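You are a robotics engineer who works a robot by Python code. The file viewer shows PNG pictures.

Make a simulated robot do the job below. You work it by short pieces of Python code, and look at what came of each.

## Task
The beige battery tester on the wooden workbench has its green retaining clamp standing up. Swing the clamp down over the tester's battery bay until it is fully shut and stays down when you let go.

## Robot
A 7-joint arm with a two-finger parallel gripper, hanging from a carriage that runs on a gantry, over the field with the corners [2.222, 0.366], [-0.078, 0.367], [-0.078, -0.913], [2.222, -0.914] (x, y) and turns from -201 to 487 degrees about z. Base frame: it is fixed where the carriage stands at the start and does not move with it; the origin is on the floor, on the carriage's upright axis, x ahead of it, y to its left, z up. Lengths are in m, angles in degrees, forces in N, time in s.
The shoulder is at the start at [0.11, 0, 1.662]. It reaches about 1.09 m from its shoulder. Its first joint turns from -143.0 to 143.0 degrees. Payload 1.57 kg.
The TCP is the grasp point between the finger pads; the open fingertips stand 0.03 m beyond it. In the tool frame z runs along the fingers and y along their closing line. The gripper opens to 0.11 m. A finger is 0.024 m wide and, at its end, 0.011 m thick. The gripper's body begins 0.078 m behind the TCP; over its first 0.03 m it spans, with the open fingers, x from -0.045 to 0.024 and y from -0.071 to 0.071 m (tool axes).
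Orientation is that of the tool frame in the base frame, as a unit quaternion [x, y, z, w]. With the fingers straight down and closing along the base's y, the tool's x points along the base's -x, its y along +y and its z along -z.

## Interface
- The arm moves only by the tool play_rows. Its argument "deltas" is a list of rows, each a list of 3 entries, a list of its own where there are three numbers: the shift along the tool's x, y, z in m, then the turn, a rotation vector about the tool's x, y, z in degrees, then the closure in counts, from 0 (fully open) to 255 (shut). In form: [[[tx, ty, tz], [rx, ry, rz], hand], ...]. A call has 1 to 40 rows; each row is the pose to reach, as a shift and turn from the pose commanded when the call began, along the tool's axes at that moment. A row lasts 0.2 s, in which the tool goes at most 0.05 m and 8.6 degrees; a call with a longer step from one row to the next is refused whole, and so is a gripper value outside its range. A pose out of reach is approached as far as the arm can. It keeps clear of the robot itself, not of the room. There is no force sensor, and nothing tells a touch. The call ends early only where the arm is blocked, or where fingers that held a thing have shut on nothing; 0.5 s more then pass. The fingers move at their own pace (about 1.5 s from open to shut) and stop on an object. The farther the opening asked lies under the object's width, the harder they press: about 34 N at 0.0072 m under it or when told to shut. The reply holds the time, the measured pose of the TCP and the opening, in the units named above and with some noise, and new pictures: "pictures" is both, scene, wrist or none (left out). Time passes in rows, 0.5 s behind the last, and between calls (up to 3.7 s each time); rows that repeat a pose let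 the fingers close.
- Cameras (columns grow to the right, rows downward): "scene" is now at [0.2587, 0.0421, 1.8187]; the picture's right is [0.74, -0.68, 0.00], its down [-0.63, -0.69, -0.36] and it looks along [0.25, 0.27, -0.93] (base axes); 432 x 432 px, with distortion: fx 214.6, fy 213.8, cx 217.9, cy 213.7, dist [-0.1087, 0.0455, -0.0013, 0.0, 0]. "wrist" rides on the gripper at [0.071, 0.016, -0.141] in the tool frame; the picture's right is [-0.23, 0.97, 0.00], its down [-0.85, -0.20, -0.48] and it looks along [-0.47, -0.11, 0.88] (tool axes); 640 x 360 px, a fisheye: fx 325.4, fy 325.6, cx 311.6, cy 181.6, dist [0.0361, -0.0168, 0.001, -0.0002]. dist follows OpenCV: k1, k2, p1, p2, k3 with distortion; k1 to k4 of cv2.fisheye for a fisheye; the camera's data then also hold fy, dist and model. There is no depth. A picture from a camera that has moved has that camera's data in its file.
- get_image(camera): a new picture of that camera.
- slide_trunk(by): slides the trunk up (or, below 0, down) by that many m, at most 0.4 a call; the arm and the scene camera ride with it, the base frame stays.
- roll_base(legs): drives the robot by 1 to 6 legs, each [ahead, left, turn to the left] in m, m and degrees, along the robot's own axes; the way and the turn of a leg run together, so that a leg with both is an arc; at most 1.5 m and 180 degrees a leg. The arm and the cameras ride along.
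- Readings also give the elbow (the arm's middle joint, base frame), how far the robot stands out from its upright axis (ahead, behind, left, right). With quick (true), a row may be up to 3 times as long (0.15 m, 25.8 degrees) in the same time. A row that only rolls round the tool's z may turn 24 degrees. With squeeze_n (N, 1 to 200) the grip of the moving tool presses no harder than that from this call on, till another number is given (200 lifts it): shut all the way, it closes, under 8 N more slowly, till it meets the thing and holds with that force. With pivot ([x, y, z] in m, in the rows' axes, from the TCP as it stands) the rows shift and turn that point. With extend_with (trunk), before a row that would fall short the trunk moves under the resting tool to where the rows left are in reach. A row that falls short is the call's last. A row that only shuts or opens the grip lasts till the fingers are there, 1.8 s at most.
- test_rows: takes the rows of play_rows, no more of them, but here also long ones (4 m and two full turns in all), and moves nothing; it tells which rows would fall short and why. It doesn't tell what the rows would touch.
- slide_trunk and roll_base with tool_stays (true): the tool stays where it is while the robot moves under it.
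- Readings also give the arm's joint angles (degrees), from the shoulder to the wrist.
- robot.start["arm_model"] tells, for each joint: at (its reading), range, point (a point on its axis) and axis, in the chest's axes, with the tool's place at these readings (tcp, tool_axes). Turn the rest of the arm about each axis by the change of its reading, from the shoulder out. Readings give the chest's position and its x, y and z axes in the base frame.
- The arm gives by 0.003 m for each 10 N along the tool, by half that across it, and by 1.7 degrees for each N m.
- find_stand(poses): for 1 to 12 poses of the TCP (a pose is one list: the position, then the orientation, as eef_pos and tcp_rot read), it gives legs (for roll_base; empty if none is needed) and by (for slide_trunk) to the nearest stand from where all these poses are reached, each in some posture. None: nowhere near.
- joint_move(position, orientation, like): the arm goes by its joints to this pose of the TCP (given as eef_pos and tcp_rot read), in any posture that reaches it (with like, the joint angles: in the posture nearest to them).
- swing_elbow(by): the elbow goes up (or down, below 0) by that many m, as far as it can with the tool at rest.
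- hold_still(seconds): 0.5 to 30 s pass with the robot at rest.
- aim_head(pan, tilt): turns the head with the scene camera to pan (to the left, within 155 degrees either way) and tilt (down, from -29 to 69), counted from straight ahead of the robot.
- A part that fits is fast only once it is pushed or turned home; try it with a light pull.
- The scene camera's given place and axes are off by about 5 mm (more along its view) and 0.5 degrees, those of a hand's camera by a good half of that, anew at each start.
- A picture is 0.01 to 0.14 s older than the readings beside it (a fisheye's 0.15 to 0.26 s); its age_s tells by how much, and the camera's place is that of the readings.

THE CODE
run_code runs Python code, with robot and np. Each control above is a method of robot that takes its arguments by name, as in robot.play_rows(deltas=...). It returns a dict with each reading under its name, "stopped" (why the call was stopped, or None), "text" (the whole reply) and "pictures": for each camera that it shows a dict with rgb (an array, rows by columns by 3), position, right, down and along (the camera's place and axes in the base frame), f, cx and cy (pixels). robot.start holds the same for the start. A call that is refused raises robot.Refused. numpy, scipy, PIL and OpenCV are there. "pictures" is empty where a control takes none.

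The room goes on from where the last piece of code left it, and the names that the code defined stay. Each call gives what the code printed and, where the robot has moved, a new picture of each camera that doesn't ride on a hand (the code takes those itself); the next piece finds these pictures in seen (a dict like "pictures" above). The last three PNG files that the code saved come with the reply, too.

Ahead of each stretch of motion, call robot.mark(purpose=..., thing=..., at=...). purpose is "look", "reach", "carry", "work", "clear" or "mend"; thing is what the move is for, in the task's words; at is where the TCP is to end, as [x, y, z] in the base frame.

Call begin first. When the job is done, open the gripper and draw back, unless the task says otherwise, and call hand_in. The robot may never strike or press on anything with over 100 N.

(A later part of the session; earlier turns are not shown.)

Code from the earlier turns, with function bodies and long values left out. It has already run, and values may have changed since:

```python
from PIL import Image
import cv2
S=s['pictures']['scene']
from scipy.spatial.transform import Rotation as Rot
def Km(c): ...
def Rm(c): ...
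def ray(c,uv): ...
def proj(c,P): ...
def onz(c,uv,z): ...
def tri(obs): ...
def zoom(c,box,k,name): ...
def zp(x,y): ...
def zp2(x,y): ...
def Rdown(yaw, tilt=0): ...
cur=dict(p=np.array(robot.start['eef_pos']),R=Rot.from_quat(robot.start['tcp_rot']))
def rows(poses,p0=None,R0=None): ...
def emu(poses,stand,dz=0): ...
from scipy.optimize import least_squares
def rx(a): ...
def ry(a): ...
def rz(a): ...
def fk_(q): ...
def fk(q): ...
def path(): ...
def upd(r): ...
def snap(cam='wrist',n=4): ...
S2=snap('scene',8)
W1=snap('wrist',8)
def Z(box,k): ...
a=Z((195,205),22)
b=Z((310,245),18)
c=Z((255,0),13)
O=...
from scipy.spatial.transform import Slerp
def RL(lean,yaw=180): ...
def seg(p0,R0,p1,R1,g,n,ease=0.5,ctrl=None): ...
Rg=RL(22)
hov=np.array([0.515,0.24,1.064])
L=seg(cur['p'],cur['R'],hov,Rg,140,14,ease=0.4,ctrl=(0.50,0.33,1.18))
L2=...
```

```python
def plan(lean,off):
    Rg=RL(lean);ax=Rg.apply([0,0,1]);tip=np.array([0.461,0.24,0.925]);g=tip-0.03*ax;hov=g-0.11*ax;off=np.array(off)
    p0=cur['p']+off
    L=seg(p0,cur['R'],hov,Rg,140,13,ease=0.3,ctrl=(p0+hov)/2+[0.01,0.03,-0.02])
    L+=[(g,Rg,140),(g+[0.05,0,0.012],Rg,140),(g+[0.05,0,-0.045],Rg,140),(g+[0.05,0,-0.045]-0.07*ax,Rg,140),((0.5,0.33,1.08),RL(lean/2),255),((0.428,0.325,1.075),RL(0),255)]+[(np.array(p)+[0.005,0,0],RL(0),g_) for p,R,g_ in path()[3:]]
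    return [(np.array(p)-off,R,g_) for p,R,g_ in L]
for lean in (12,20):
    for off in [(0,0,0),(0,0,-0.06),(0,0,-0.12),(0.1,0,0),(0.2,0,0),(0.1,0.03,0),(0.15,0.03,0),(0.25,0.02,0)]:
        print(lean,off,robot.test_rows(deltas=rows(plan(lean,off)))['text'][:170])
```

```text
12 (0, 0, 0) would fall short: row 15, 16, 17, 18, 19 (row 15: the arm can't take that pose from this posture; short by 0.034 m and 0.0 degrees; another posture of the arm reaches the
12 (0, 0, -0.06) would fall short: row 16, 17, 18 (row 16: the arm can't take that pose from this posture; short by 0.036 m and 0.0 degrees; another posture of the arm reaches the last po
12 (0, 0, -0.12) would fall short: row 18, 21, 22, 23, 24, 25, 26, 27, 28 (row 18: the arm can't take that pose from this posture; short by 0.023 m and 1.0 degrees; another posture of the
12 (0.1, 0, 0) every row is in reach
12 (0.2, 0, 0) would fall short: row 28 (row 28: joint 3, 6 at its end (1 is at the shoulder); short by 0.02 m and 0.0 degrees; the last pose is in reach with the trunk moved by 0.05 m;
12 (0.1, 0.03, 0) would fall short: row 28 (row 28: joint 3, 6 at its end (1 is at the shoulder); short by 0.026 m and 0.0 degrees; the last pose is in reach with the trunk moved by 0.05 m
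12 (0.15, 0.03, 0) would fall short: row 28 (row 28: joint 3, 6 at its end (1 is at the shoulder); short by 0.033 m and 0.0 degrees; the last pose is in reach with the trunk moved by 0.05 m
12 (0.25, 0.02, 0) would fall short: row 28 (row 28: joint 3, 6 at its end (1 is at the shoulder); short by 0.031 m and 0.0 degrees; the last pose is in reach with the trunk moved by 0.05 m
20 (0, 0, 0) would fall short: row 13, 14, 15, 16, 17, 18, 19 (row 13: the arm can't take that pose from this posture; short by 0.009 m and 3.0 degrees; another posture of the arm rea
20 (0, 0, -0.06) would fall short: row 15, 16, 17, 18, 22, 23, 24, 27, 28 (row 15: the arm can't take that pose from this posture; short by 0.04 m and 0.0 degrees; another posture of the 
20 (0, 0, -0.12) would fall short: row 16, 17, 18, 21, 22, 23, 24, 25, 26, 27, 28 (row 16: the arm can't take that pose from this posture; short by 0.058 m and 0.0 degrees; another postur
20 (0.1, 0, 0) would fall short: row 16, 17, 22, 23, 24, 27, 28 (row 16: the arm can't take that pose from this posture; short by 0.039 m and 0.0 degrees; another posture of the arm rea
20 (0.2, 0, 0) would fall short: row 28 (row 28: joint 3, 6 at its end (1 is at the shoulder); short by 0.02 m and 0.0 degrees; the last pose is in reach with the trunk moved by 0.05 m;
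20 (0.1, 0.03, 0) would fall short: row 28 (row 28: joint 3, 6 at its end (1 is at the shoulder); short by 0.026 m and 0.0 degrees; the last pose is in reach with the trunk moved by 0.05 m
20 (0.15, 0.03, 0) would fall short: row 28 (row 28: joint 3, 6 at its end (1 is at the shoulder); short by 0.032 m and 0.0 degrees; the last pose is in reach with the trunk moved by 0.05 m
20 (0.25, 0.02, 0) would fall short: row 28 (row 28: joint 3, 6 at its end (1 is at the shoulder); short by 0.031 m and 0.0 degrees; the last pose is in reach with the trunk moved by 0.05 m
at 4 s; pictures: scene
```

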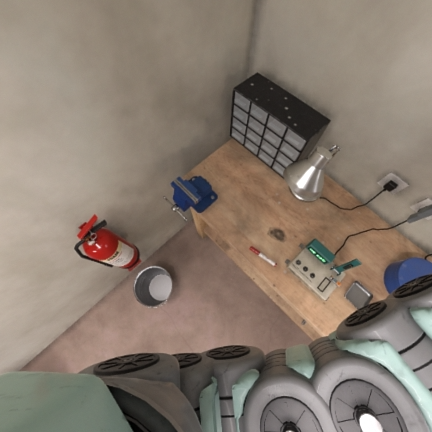

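```python
Rg=RL(20);ax=Rg.apply([0,0,1]);hov=np.array([0.461,0.24,0.925])-0.14*ax
robot.mark(purpose='reach',thing="battery lying in the clamp's way",at=hov.tolist())
hd=np.radians(88.5);d=np.array([0.19,0.0])
r=robot.roll_base(legs=[[float(d@[np.cos(hd),np.sin(hd)]),float(d@[-np.sin(hd),np.cos(hd)]),0]]);upd(r)
W2=snap();S3=snap('scene')
L=seg(cur['p'],cur['R'],hov,Rg,140,14,ease=0.4,ctrl=(cur['p']+hov)/2+[0.01,0.03,-0.02])
t=robot.test_rows(deltas=rows(L))['text'];print(t)
if t.startswith('every'):
    r=robot.play_rows(deltas=rows(L));upd(r)
    W3=snap();Image.fromarray(W3['rgb']).resize((1600,900),Image.BICUBIC).save('w.png')
```

```text
t: 5.8
eef_pos: [0.6247, 0.3468, 1.3425]
tcp_rot: [-0.697, 0.717, 0.001, -0.001]
grip_width: 0.1099
joint angles: [36.3, 35.4, -11.3, 0.7, 6.6, -36.0, -12.6]
elbow: [0.5719, 0.1345, 1.6105]
trunk travel left (down, up): [-0.515, 0.08]
robot x, y, heading: [0.3754, -0.401, 88.2]
stands out: [0.815, 0.14, 0.125, 0.296]
chest position: [0.378, -0.4011, 1.5765]
chest axes: [[0.0295, 0.9996, 0.0], [-0.9996, 0.0295, 0.0], [0.0, 0.0, 1.0]]
head pan, tilt: [47.4, 68.8]
every row is in reach
t: 9.2
eef_pos: [0.5106, 0.24, 1.0561]
tcp_rot: [0.985, 0.001, -0.171, 0.001]
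grip_width: 0.0495
joint angles: [75.9, 24.8, -34.2, -2.2, 5.1, -26.3, -100.7]
elbow: [0.5955, 0.0428, 1.4049]
joints allow a turn about the tool's z of: [300.0, -70.0]
trunk travel left (down, up): [-0.515, 0.08]
robot x, y, heading: [0.3777, -0.4033, 88.3]
stands out: [0.704, 0.14, 0.125, 0.274]
chest position: [0.3778, -0.4002, 1.5789]
chest axes: [[0.0296, 0.9996, 0.0], [-0.9996, 0.0296, 0.0], [0.0, 0.0, 1.0]]
head pan, tilt: [47.4, 68.8]
at 9 s; pictures: scene, w.png
```

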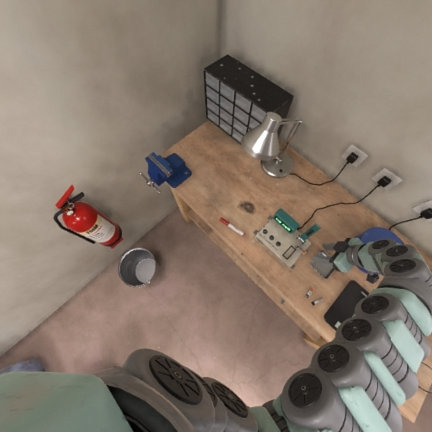

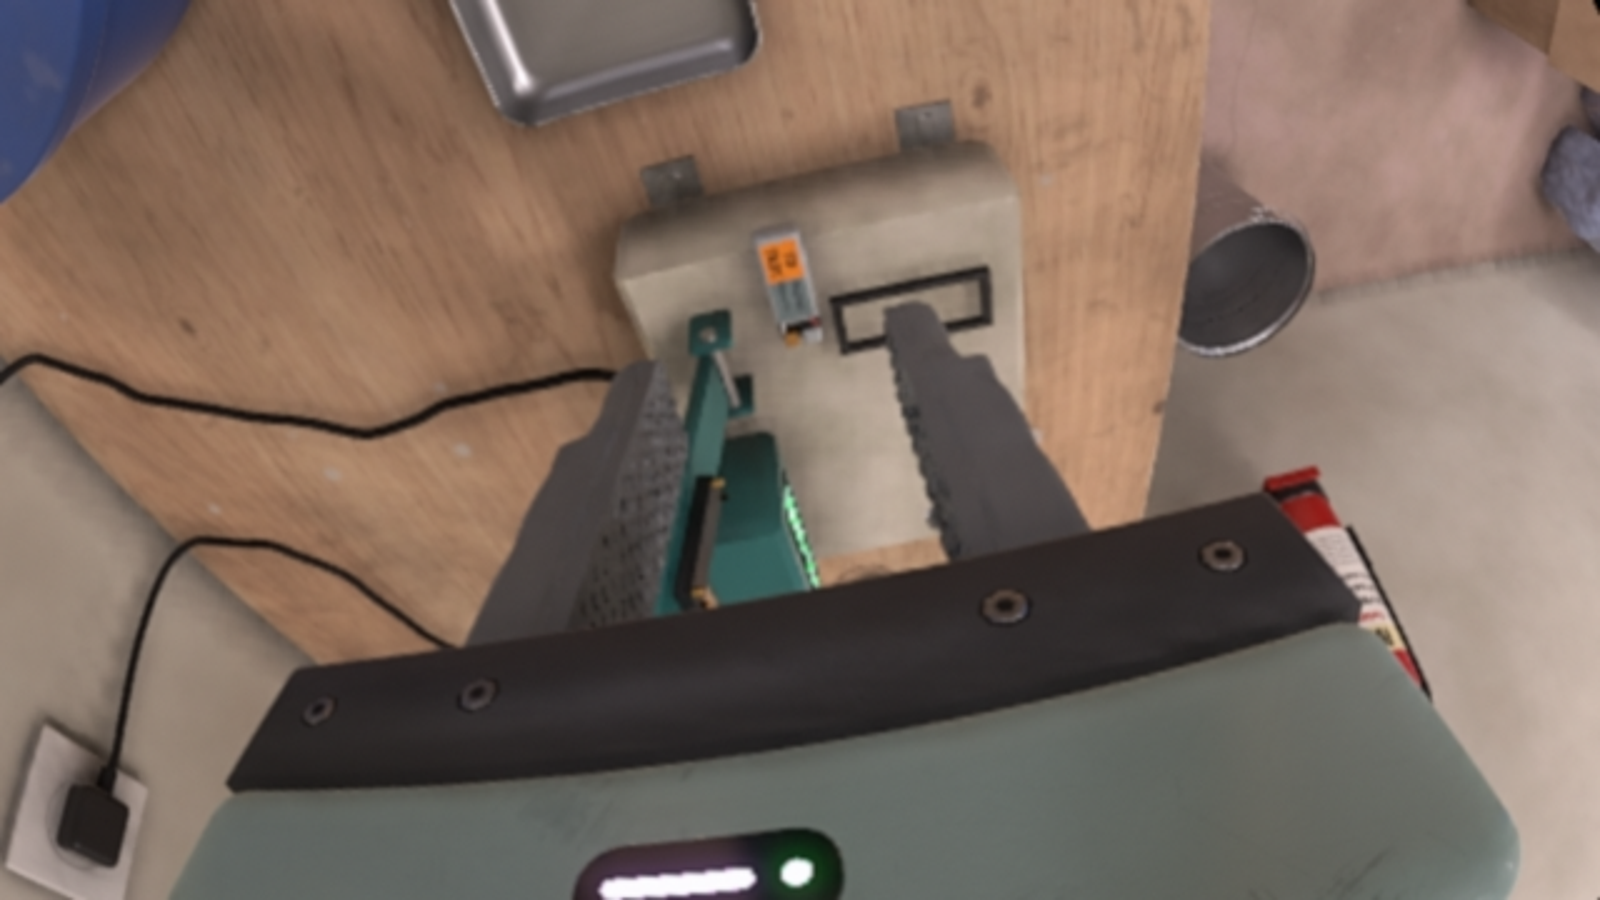

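```python
W3=snap('wrist',10);S4=snap('scene',8)
zoom(W3,(265,80,355,175),12,'wz.png')
zoom(W3,(230,30,430,260),5,'wz2.png')
zoom(W2,(260,0,500,70),6,'wz3.png')
```

```text
at 9 s; pictures: wz.png, wz2.png, wz3.png
```

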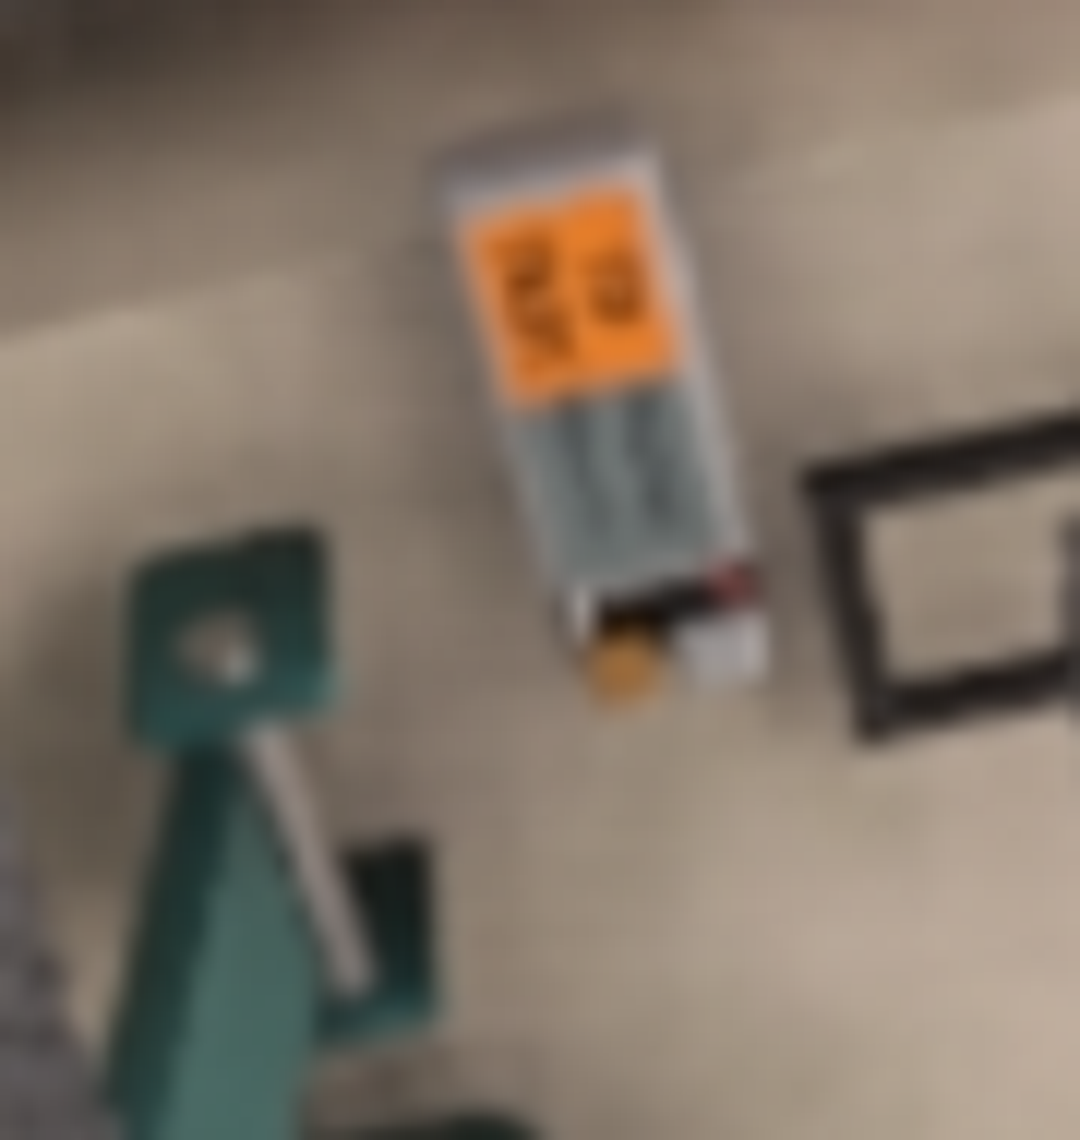

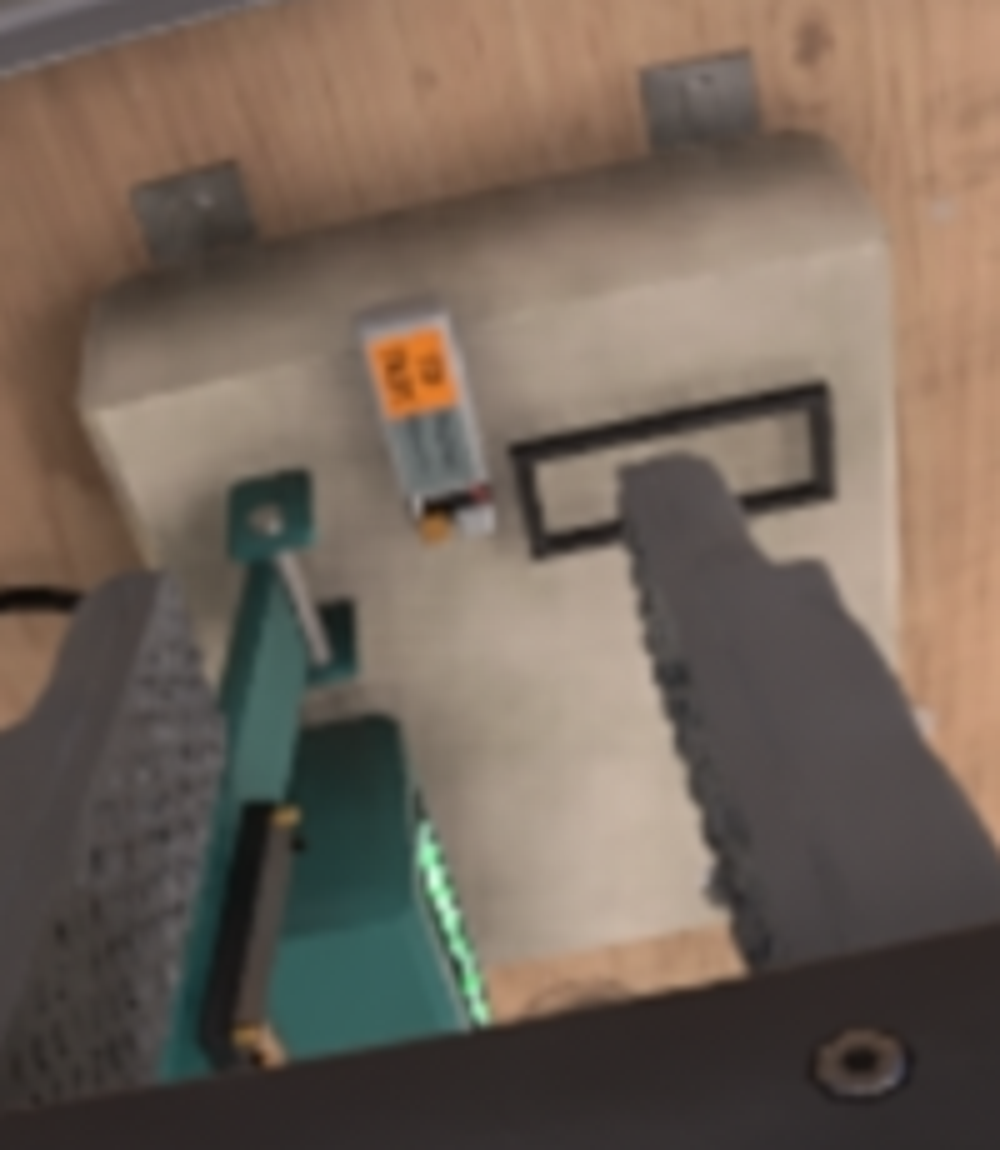

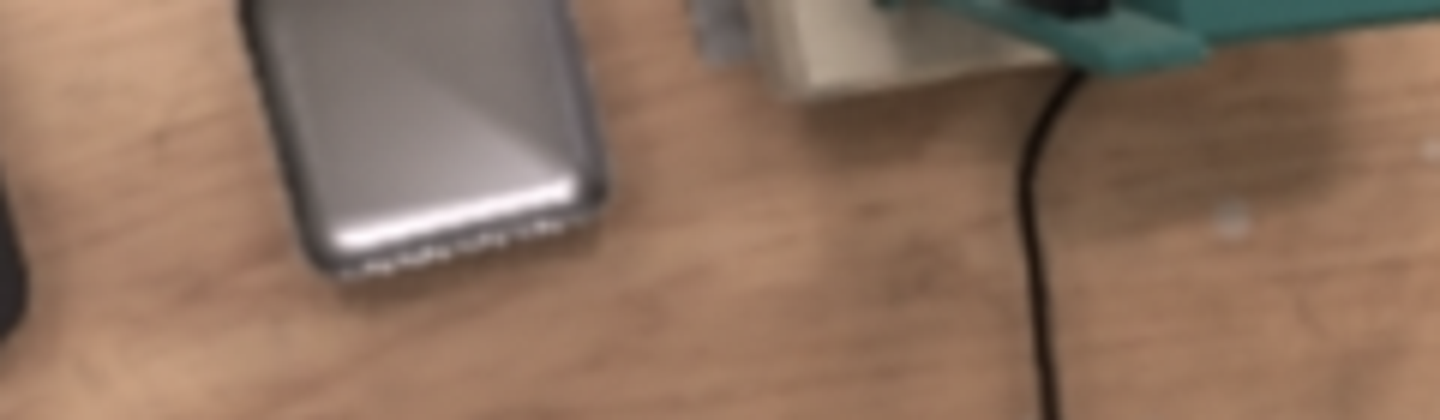

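```python
d=Z((265,80),12);e=Z((230,30),5);f=Z((260,0),6)
O=dict(pinR=[(W1,c(492,262)),(W3,d(215,645))],
 orange=[(W1,c(295,78)),(W3,d(570,295))],
 o1=[(W1,c(243,140)),(W3,d(465,228))],o2=[(W1,c(372,112)),(W3,d(512,408))],o3=[(W1,c(220,55)),(W3,d(635,186))],
 yellow=[(W1,c(577,35)),(W3,d(625,668))],
 backcorner=[(W1,c(410,520)),(W3,e(92,415)),(W2,f(808,92))],
 tab=[(W1,c(285,378)),(W3,e(197,203))],
 tipR=[(W1,c(590,545)),(W2,f(1100,72))],tipL=[(W1,c(843,485)),(W2,f(1208,58))],
 tray=[(W1,(521/2-.5,122/2-.5)),(W3,(530/2.5-.5,122/2.5-.5)),(W2,f(607,200))])
for k,v in O.items(): print(k,*tri(v))
print(W3['position'],W1['position'])
```

```text
pinR [0.4495 0.2718 0.9431] [array([-0. , -0.8]), array([-1.4,  0. ])]
orange [0.4671 0.2416 0.9348] [array([-0.2, -1.3]), array([-2.5,  0.1])]
o1 [0.4753 0.2474 0.9358] [array([-0.1, -1.3]), array([-2.5,  0.1])]
o2 [0.459  0.2481 0.9354] [array([-0.2, -1.5]), array([-2.9,  0.1])]
o3 [0.4752 0.2357 0.9351] [array([-0.2, -1.6]), array([-3. ,  0.2])]
yellow [0.4323 0.2454 0.9349] [array([-0.2, -1.6]), array([-2.8,  0.2])]
backcorner [0.4693 0.3004 0.9257] [array([-0.1, -1.2]), array([-3.6, -0.6]), array([ 0.5, -0.7])]
tab [0.4836 0.2773 0.885 ] [array([-0. , -1.8]), array([-3.3,  0.1])]
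tipR [0.441  0.3018 1.0697] [array([-0.2, -0.7]), array([0.2, 0.7])]
tipL [0.4164 0.302  1.0725] [array([-0.2, -0.8]), array([0.2, 0.8])]
tray [0.5265 0.3223 0.8908] [array([ 0.2, -3. ]), array([-7.3, -1.2]), array([ 0.8, -0.5])]
[0.6249 0.2236 1.166 ] [0.4193 0.2772 1.4835]
at 9 s; pictures: none, as the robot has not moved
```

```python
def onx(c_,uv,x):
    d_=ray(c_,uv); return c_['position']+d_*(x-c_['position'][0])/d_[0]
def corr(c_,p):
    R=Rm(c_);R2=R@Rot.from_rotvec(p[3:6]).as_matrix();o=dict(c_);o['position']=c_['position']+R@p[:3];o['right'],o['down'],o['along']=R2.T;return o
OB=dict(O);OB.pop('tray')
OB['pinR']=O['pinR']+[(S,a(435,442)),(S2,b(540,525))] if callable(a) else O['pinR']
OB['orange']=O['orange']+[(S,a(610,485)),(S2,b(520,695))]
OB['bay1']=[(S,a(468,722)),(S2,b(290,583)),(W3,e(541,548))];OB['bay2']=[(S,a(555,648)),(S2,b(372,655)),(W3,e(521,457))]
OB['bay3']=[(S,a(762,855)),(S2,b(222,842)),(W3,e(819,395))];OB['bay4']=[(S,a(677,938)),(S2,b(135,770)),(W3,e(823,490))]
OB['pinL']=[(S,a(268,570)),(S2,b(398,405)),(W1,c(835,178))]
names=list(OB);X0=np.array([tri(OB[k])[0] for k in names])
def res(x):
    pw,ps=x[:6],x[6:12];X=x[12:].reshape(-1,3);r_=[pw[:3]/.003,pw[3:]/np.radians(.3),ps[:3]/.005,ps[3:]/np.radians(.5)]
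    for k,P_ in zip(names,X):
        for c_,uv in OB[k]: r_.append((proj(corr(c_,pw if c_['model']=='fisheye' else ps),P_)[0]-uv)/0.4)
    return np.concatenate(r_)
sol=least_squares(res,np.r_[np.zeros(12),X0.ravel()],x_scale=0.003);pw,ps=sol.x[:6],sol.x[6:12]
print(pw[:3],np.degrees(pw[3:]),ps[:3],np.degrees(ps[3:]),np.sqrt(np.mean(sol.fun**2)))
XX=dict(zip(names,sol.x[12:].reshape(-1,3)))
for k in XX: print(k,XX[k])
W3c=corr(W3,pw);xc=(XX['pinR'][0]+XX['pinL'][0])/2;Hh=XX['pinR'].copy();Hh[0]=xc;print('hinge',Hh)
for n,uv,dx in [('plate back lo',d(178,770),.013),('plate front lo',d(232,775),.013),('plate back hi',d(108,1080),.013),('plate front hi',d(160,1130),.013),('pad in base',e(245,803),.007),('pad in face',e(272,803),.007),('pad out base',e(200,1050),.007),('pad out face',e(232,1050),.007),('pin1',e(297,815),.004),('pin2',e(265,1035),.004)]:
    P_=onx(W3c,uv,xc+dx)-Hh;print(n,P_,'r',np.hypot(*P_[1:]).round(4),'ang',np.degrees(np.arctan2(P_[2],-P_[1])).round(1))
print('cheek',[onx(W3c,d(*u),xc+.019) for u in [(130,570),(322,525),(138,735),(330,695)]])
zoom(W3,(255,130,315,250),10,'wz.png')
```

```text
[ 0.0001  0.     -0.0016] [ 0.2927 -0.2542  0.2877] [ 0.001  -0.0005  0.003 ] [0.2279 0.0438 0.2621] 0.5658000514919197
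pinR [0.4497 0.271  0.9405]
orange [0.4679 0.2399 0.9333]
o1 [0.4757 0.2457 0.9335]
o2 [0.4593 0.2463 0.9331]
o3 [0.4754 0.2336 0.9326]
yellow [0.4323 0.2436 0.9325]
backcorner [0.4697 0.2983 0.9245]
tab [0.4844 0.2751 0.8825]
tipR [0.4409 0.2994 1.0708]
tipL [0.4163 0.2998 1.0735]
bay1 [0.4172 0.2251 0.9271]
bay2 [0.4403 0.225  0.9274]
bay3 [0.4402 0.1682 0.9273]
bay4 [0.4164 0.1683 0.9264]
pinL [0.4066 0.2702 0.9431]
hinge [0.4282 0.271  0.9405]
plate back lo [0.013  0.006  0.0028] r 0.0066 ang 155.0
plate front lo [0.013  0.0018 0.0048] r 0.0051 ang 110.5
plate back hi [0.013  0.0113 0.0341] r 0.0359 ang 108.4
plate front hi [0.013  0.0076 0.04  ] r 0.0407 ang 100.7
pad in base [0.007  0.009  0.0526] r 0.0534 ang 99.7
pad in face [0.007  0.0044 0.0538] r 0.054 ang 94.7
pad out base [0.007  0.0165 0.0983] r 0.0997 ang 99.5
pad out face [0.007  0.0116 0.0993] r 0.1 ang 96.7
pin1 [0.004  0.0011 0.0548] r 0.0548 ang 91.1
pin2 [0.004  0.0074 0.0957] r 0.096 ang 94.4
cheek [array([0.4472, 0.2791, 0.9254]), array([0.4472, 0.2636, 0.9255]), array([0.4472, 0.2783, 0.9456]), array([0.4472, 0.2637, 0.9461])]
at 9 s; pictures: wz.png
```

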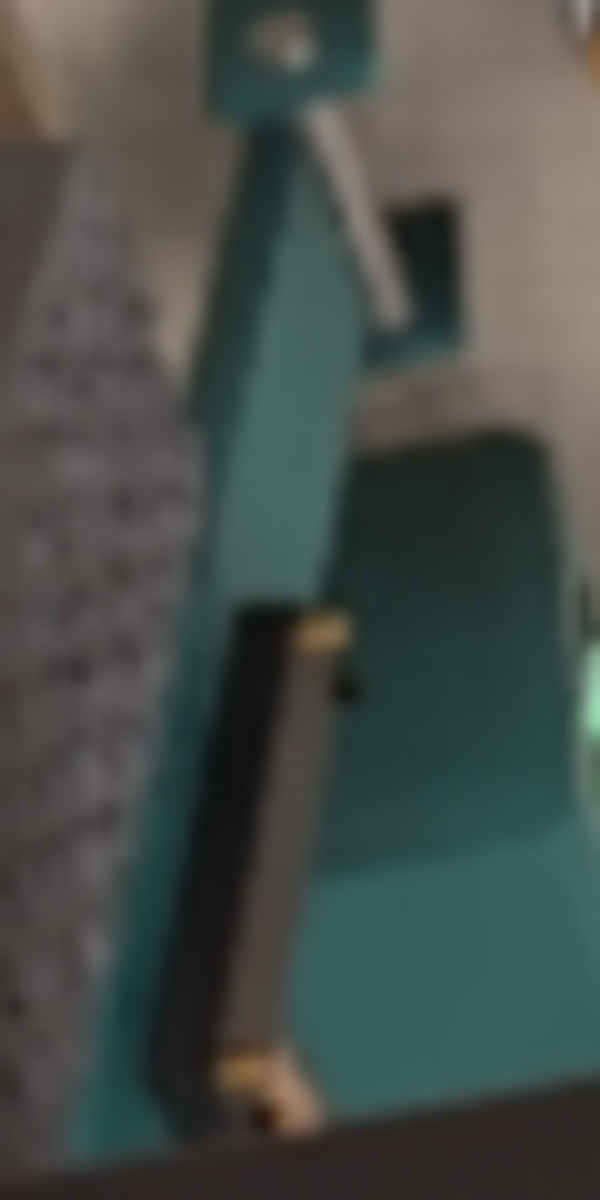

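```python
R0=RL(0)
def arc(th,r=0.11,t=0.005):
    th=np.radians(th);return np.array([Hh[0],Hh[1]-r*np.cos(th)+t*np.sin(th)+0.011,Hh[2]+r*np.sin(th)+t*np.cos(th)+0.03])
beh=np.array([Hh[0],0.334,1.077])
La=seg(cur['p'],cur['R'],beh,R0,255,9,ease=0.5,ctrl=(0.505,0.355,1.075))
Lb=[(arc(t),R0,255) for t in (110,100,90,80,70,60,50,40,30,21,13,7,3,0,-2)]
print(robot.test_rows(deltas=rows(La+Lb+[((0.44,0.2,1.05),R0,0),((0.46,0.24,1.1),R0,0)]))['text'])
im=cv2.resize(W3['rgb'],None,fx=3,fy=3,interpolation=cv2.INTER_CUBIC)
for sx in (-.012,.012):
    for sy in (-.0357,-.0247,.0247,.0357):
        u=proj(W3c,cur['p']+cur['R'].apply([sx,sy,.03]))[0];cv2.circle(im,tuple(((u+.5)*3).astype(int).tolist()),3,(255,0,0),-1)
Image.fromarray(im[200:800,550:1350]).save('wz.png')
print([np.round(p,3) for p,_,_ in La],arc(110),arc(0))
```

```text
would fall short: row 14, 15, 16, 17, 18, 19, 20, 21, 22, 23, 24, 25, 26 (row 14: joint 2, 3 at its end (1 is at the shoulder); short by 0.016 m and 0.0 degrees; another posture of the arm reaches the last pose; with extend_with the robot looks for a place from which the rows are in reach)
[array([0.509, 0.256, 1.059]), array([0.506, 0.276, 1.062]), array([0.501, 0.296, 1.066]), array([0.493, 0.314, 1.069]), array([0.481, 0.327, 1.072]), array([0.467, 0.335, 1.074]), array([0.453, 0.337, 1.076]), array([0.439, 0.336, 1.077]), array([0.428, 0.334, 1.077])] [0.4282 0.3244 1.0722] [0.4282 0.172  0.9755]
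at 9 s; pictures: scene, wz.png
```

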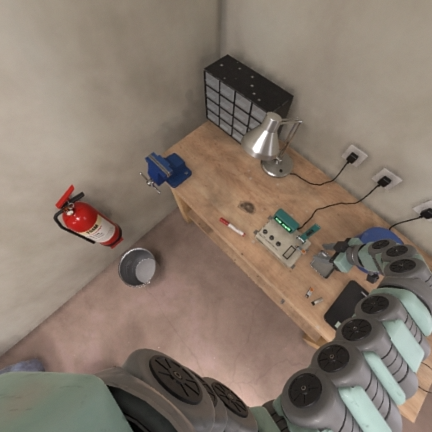

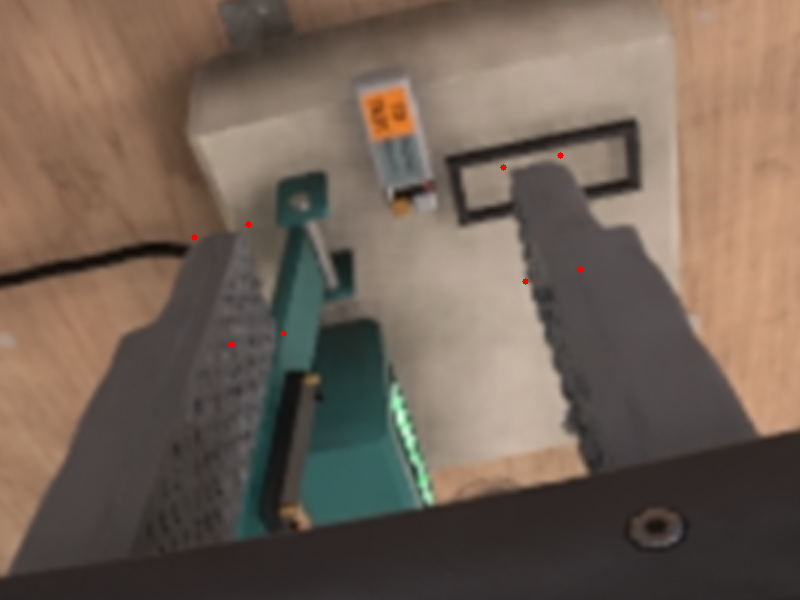

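```python
def plan2(dz=0,dy=0,tilt=0,lean=0,by=0.334,cy=0.355,tilt0=0):
    off=np.array([0,dy,dz]);Rt=lambda t:Rot.from_euler('x',t,degrees=True)*RL(lean)
    La=seg(cur['p']+off,cur['R'],[Hh[0],by,1.077],Rt(tilt0),255,9,ease=0.5,ctrl=(0.505,cy,1.075))
    T=(110,100,90,80,70,60,50,40,30,21,13,7,3,0,-2)
    Lb=[(arc(t),Rt(tilt0+(tilt-tilt0)*min(1,(110-t)/50)),255) for t in T]
    return [(np.array(p)-off,R,g) for p,R,g in La+Lb+[((0.43,0.2,1.05),Rt(tilt),0),((0.45,0.25,1.1),Rt(tilt),0)]]
for kw in [dict(dz=.04),dict(dz=.07),dict(dy=-.03),dict(tilt=10),dict(tilt=-8),dict(tilt=8,tilt0=8),dict(by=.345,cy=.37),dict(by=.355,cy=.38),dict(lean=8)]:
    print(kw,robot.test_rows(deltas=rows(plan2(**kw)))['text'][:190])
```

```text
{'dz': 0.04} would fall short: row 16, 17, 18, 19, 20, 21, 25, 26 (row 16: joint 2, 3, 4 at its end (1 is at the shoulder); short by 0.011 m and 0.0 degrees; another posture of the arm reaches the last p
{'dz': 0.07} every row is in reach
{'dy': -0.03} would fall short: row 16, 17, 18, 19, 20, 25, 26 (row 16: joint 2, 3 at its end (1 is at the shoulder); short by 0.011 m and 0.0 degrees; another posture of the arm reaches the last pose; wi
{'tilt': 10} would fall short: row 13, 14, 15, 16, 17, 18, 19, 20, 21, 22, 23, 24, 25, 26 (row 13: joint 2, 3 at its end (1 is at the shoulder); short by 0.018 m and 2.0 degrees; another posture of the a
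{'tilt': -8} would fall short: row 25 (row 25: joint 2, 3 at its end (1 is at the shoulder); short by 0.007 m and 0.0 degrees; another posture of the arm reaches the last pose; with extend_with the robot
{'tilt': 8, 'tilt0': 8} every row is in reach
{'by': 0.345, 'cy': 0.37} would fall short: row 14, 15, 16, 17, 18, 19, 20, 21, 22, 23, 24, 25, 26 (row 14: joint 2, 3 at its end (1 is at the shoulder); short by 0.016 m and 0.0 degrees; another posture of the arm r
{'by': 0.355, 'cy': 0.38} would fall short: row 14, 15, 16, 17, 18, 19, 20, 21, 22, 23, 24, 25, 26 (row 14: joint 2, 3 at its end (1 is at the shoulder); short by 0.016 m and 0.0 degrees; another posture of the arm r
{'lean': 8} would fall short: row 14, 15, 16, 17, 18, 19, 20, 21, 22, 23, 24, 25, 26 (row 14: joint 2, 3 at its end (1 is at the shoulder); short by 0.008 m and 0.0 degrees; another posture of the arm r
at 9 s; pictures: scene
```

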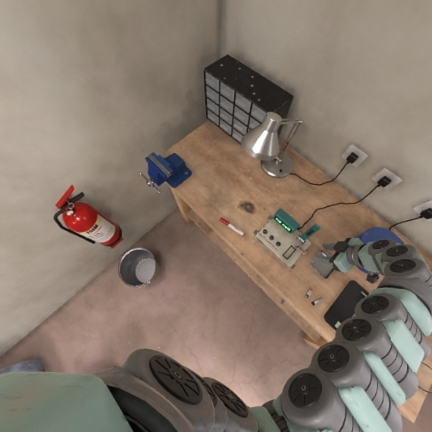

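```python
Rt=lambda t:Rot.from_euler('x',t,degrees=True)*RL(0)
def arc2(th,r=0.104,t=0.005):
    tl=-11*min(1,(110-th)/50);R=Rt(tl);a_=np.radians(th)
    n=np.array([0,np.sin(a_),np.cos(a_)]);u=np.array([0,-np.cos(a_),np.sin(a_)])
    sup=0.011*abs(n@R.apply([0,1,0]))
    tip=Hh+r*u+(t+sup)*n
    return (tip-0.03*R.apply([0,0,1]),R,255)
beh=np.array([Hh[0],0.334,1.072])
La=seg(cur['p'],cur['R'],beh,R0,255,9,ease=0.5,ctrl=(0.505,0.355,1.072))
Lb=[arc2(t) for t in (104,94,84,74,64,54,44,34,25,17,10,5,2,0,-2)]
pe=Lb[-1][0]
t=robot.test_rows(deltas=rows(La+Lb+[(pe+[0,.01,.03],Rt(-11),255),(pe+[0.01,.03,.07],Rt(-11),0),(pe+[0.03,.06,.12],Rt(-11),0)]))['text'];print(t)
print([np.round(p,3) for p,_,_ in Lb])
if t.startswith('every'):
    robot.mark(purpose='reach',thing='green retaining clamp',at=beh.tolist())
    r=robot.play_rows(deltas=rows(La));upd(r)
    W4=snap();Image.fromarray(W4['rgb']).resize((1600,900),Image.BICUBIC).save('w.png')
    S5=snap('scene');zoom(S5,(250,180,370,280),9,'sz.png')
```

```text
every row is in reach
[array([0.428, 0.312, 1.068]), array([0.428, 0.296, 1.073]), array([0.428, 0.279, 1.075]), array([0.428, 0.261, 1.074]), array([0.428, 0.243, 1.07 ]), array([0.428, 0.226, 1.061]), array([0.428, 0.21 , 1.05 ]), array([0.428, 0.196, 1.036]), array([0.428, 0.186, 1.021]), array([0.428, 0.179, 1.006]), array([0.428, 0.175, 0.993]), array([0.428, 0.174, 0.985]), array([0.428, 0.173, 0.98 ]), array([0.428, 0.173, 0.977]), array([0.428, 0.173, 0.974])]
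t: 12.1
eef_pos: [0.4269, 0.334, 1.0731]
tcp_rot: [1.0, -0.001, -0.002, 0.001]
grip_width: 0.0001
joint angles: [39.5, 27.7, -24.7, -2.2, -5.0, -25.7, -80.8]
elbow: [0.4596, 0.1356, 1.4333]
joints allow a turn about the tool's z of: [260.0, -90.0]
trunk travel left (down, up): [-0.515, 0.08]
robot x, y, heading: [0.3777, -0.4033, 88.3]
stands out: [0.796, 0.14, 0.125, 0.179]
chest position: [0.3777, -0.4002, 1.5789]
chest axes: [[0.0295, 0.9996, 0.0], [-0.9996, 0.0295, 0.0], [0.0, 0.0, 1.0]]
head pan, tilt: [47.4, 68.8]
at 12 s; pictures: scene, w.png, sz.png
```

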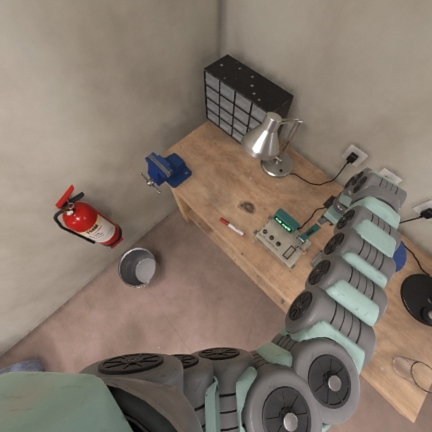

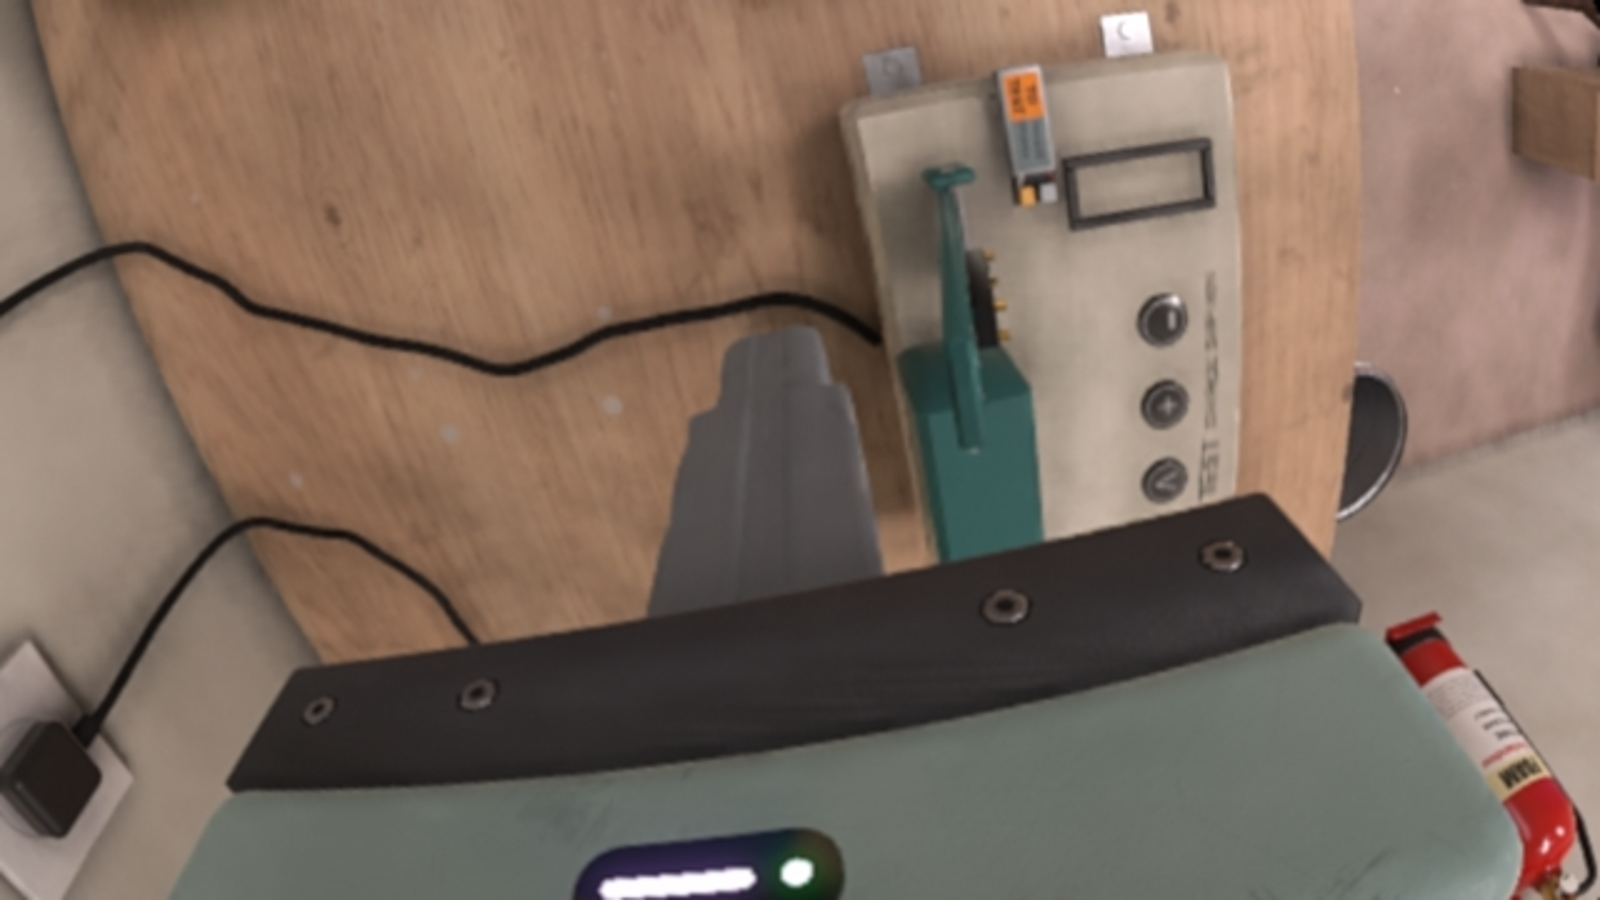

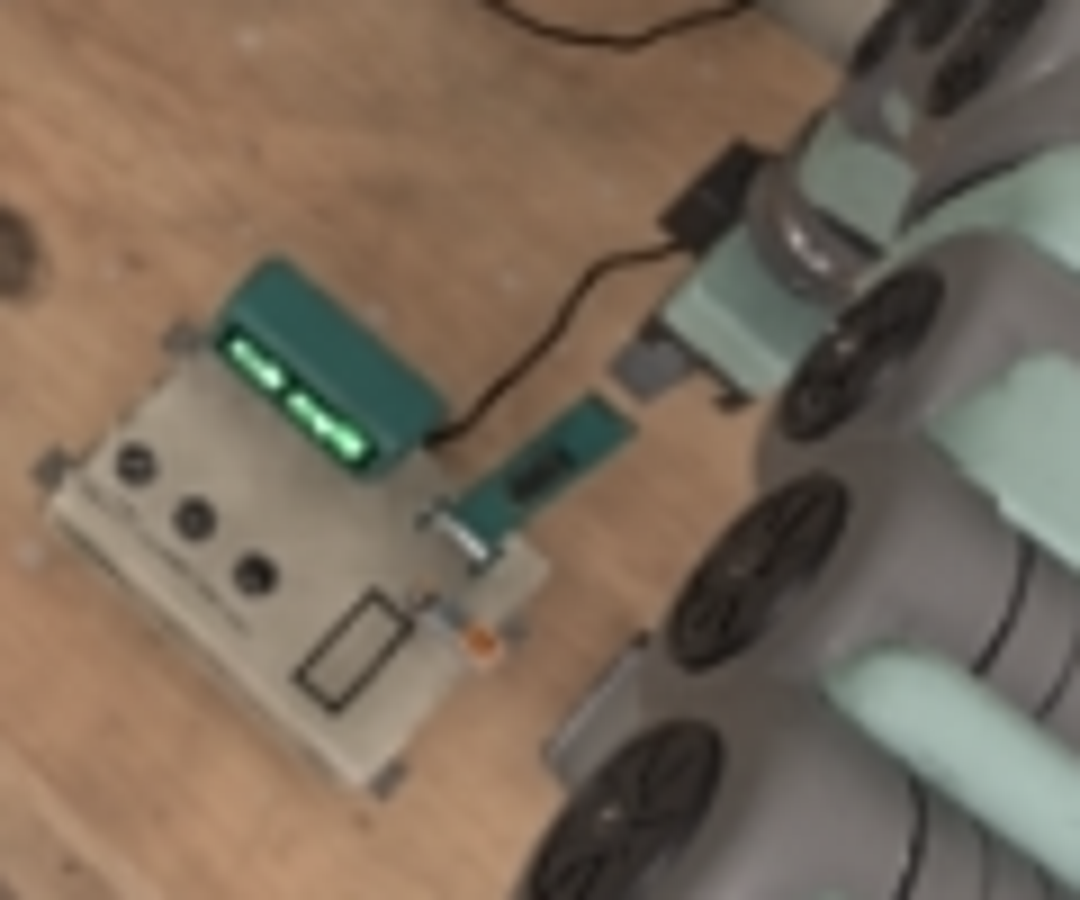

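```python
W4=snap('wrist',8);W4c=corr(W4,pw)
def overlay(c_,pts,box,k,name):
    im=np.array(Image.fromarray(c_['rgb']).crop(box).resize(((box[2]-box[0])*k,(box[3]-box[1])*k),Image.BICUBIC))
    for u in proj(c_,pts): cv2.circle(im,tuple(((u+.5-box[:2])*k).astype(int).tolist()),3,(255,0,0),-1)
    Image.fromarray(im).save(name)
overlay(W4c,list(XX.values()),(330,10,500,190),7,'wz.png')
```

```text
at 12 s; pictures: wz.png
```

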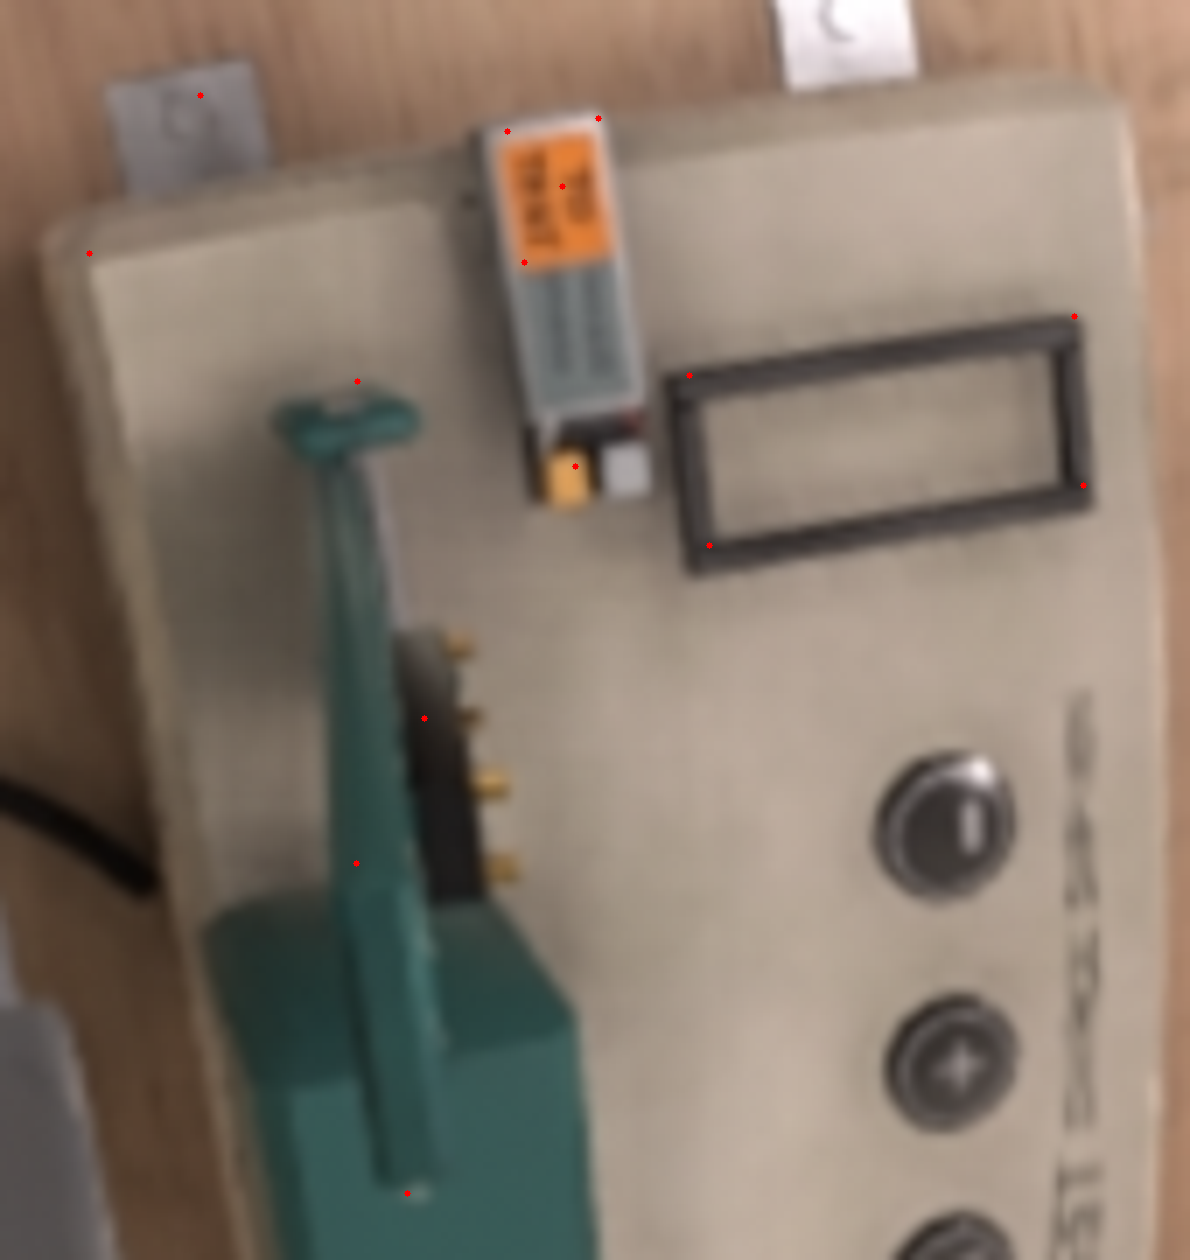

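```python
Hh[0]=0.4275
Lb=[arc2(t) for t in (108,99,89,79,69,59,49,39,30,22,15,9,5,2,0)]
t=robot.test_rows(deltas=rows(Lb))['text'];print(t)
if t.startswith('every'):
    robot.mark(purpose='work',thing='green retaining clamp',at=Lb[-1][0].tolist())
    r=robot.play_rows(deltas=rows(Lb));upd(r);print('aim',Lb[-1][0])
    W5=snap('wrist',8);Image.fromarray(W5['rgb']).resize((1600,900),Image.BICUBIC).save('w.png')
    S6=snap('scene');zoom(S6,(250,180,370,280),9,'sz.png')
```

```text
every row is in reach
t: 15.4
eef_pos: [0.4266, 0.173, 0.978]
tcp_rot: [0.995, 0.0, 0.0, 0.095]
grip_width: 0.0001
joint angles: [45.0, 31.9, -31.9, -13.6, 11.0, -16.5, -81.4]
elbow: [0.4507, 0.1148, 1.426]
joints allow a turn about the tool's z of: [260.0, -90.0]
trunk travel left (down, up): [-0.515, 0.08]
robot x, y, heading: [0.3777, -0.4033, 88.3]
stands out: [0.674, 0.14, 0.125, 0.197]
chest position: [0.378, -0.4006, 1.5756]
chest axes: [[0.0296, 0.9996, 0.0], [-0.9996, 0.0296, -0.0001], [-0.0001, 0.0, 1.0]]
head pan, tilt: [47.4, 68.8]
aim [0.4275 0.1728 0.9771]
at 15 s; pictures: scene, w.png, sz.png
```

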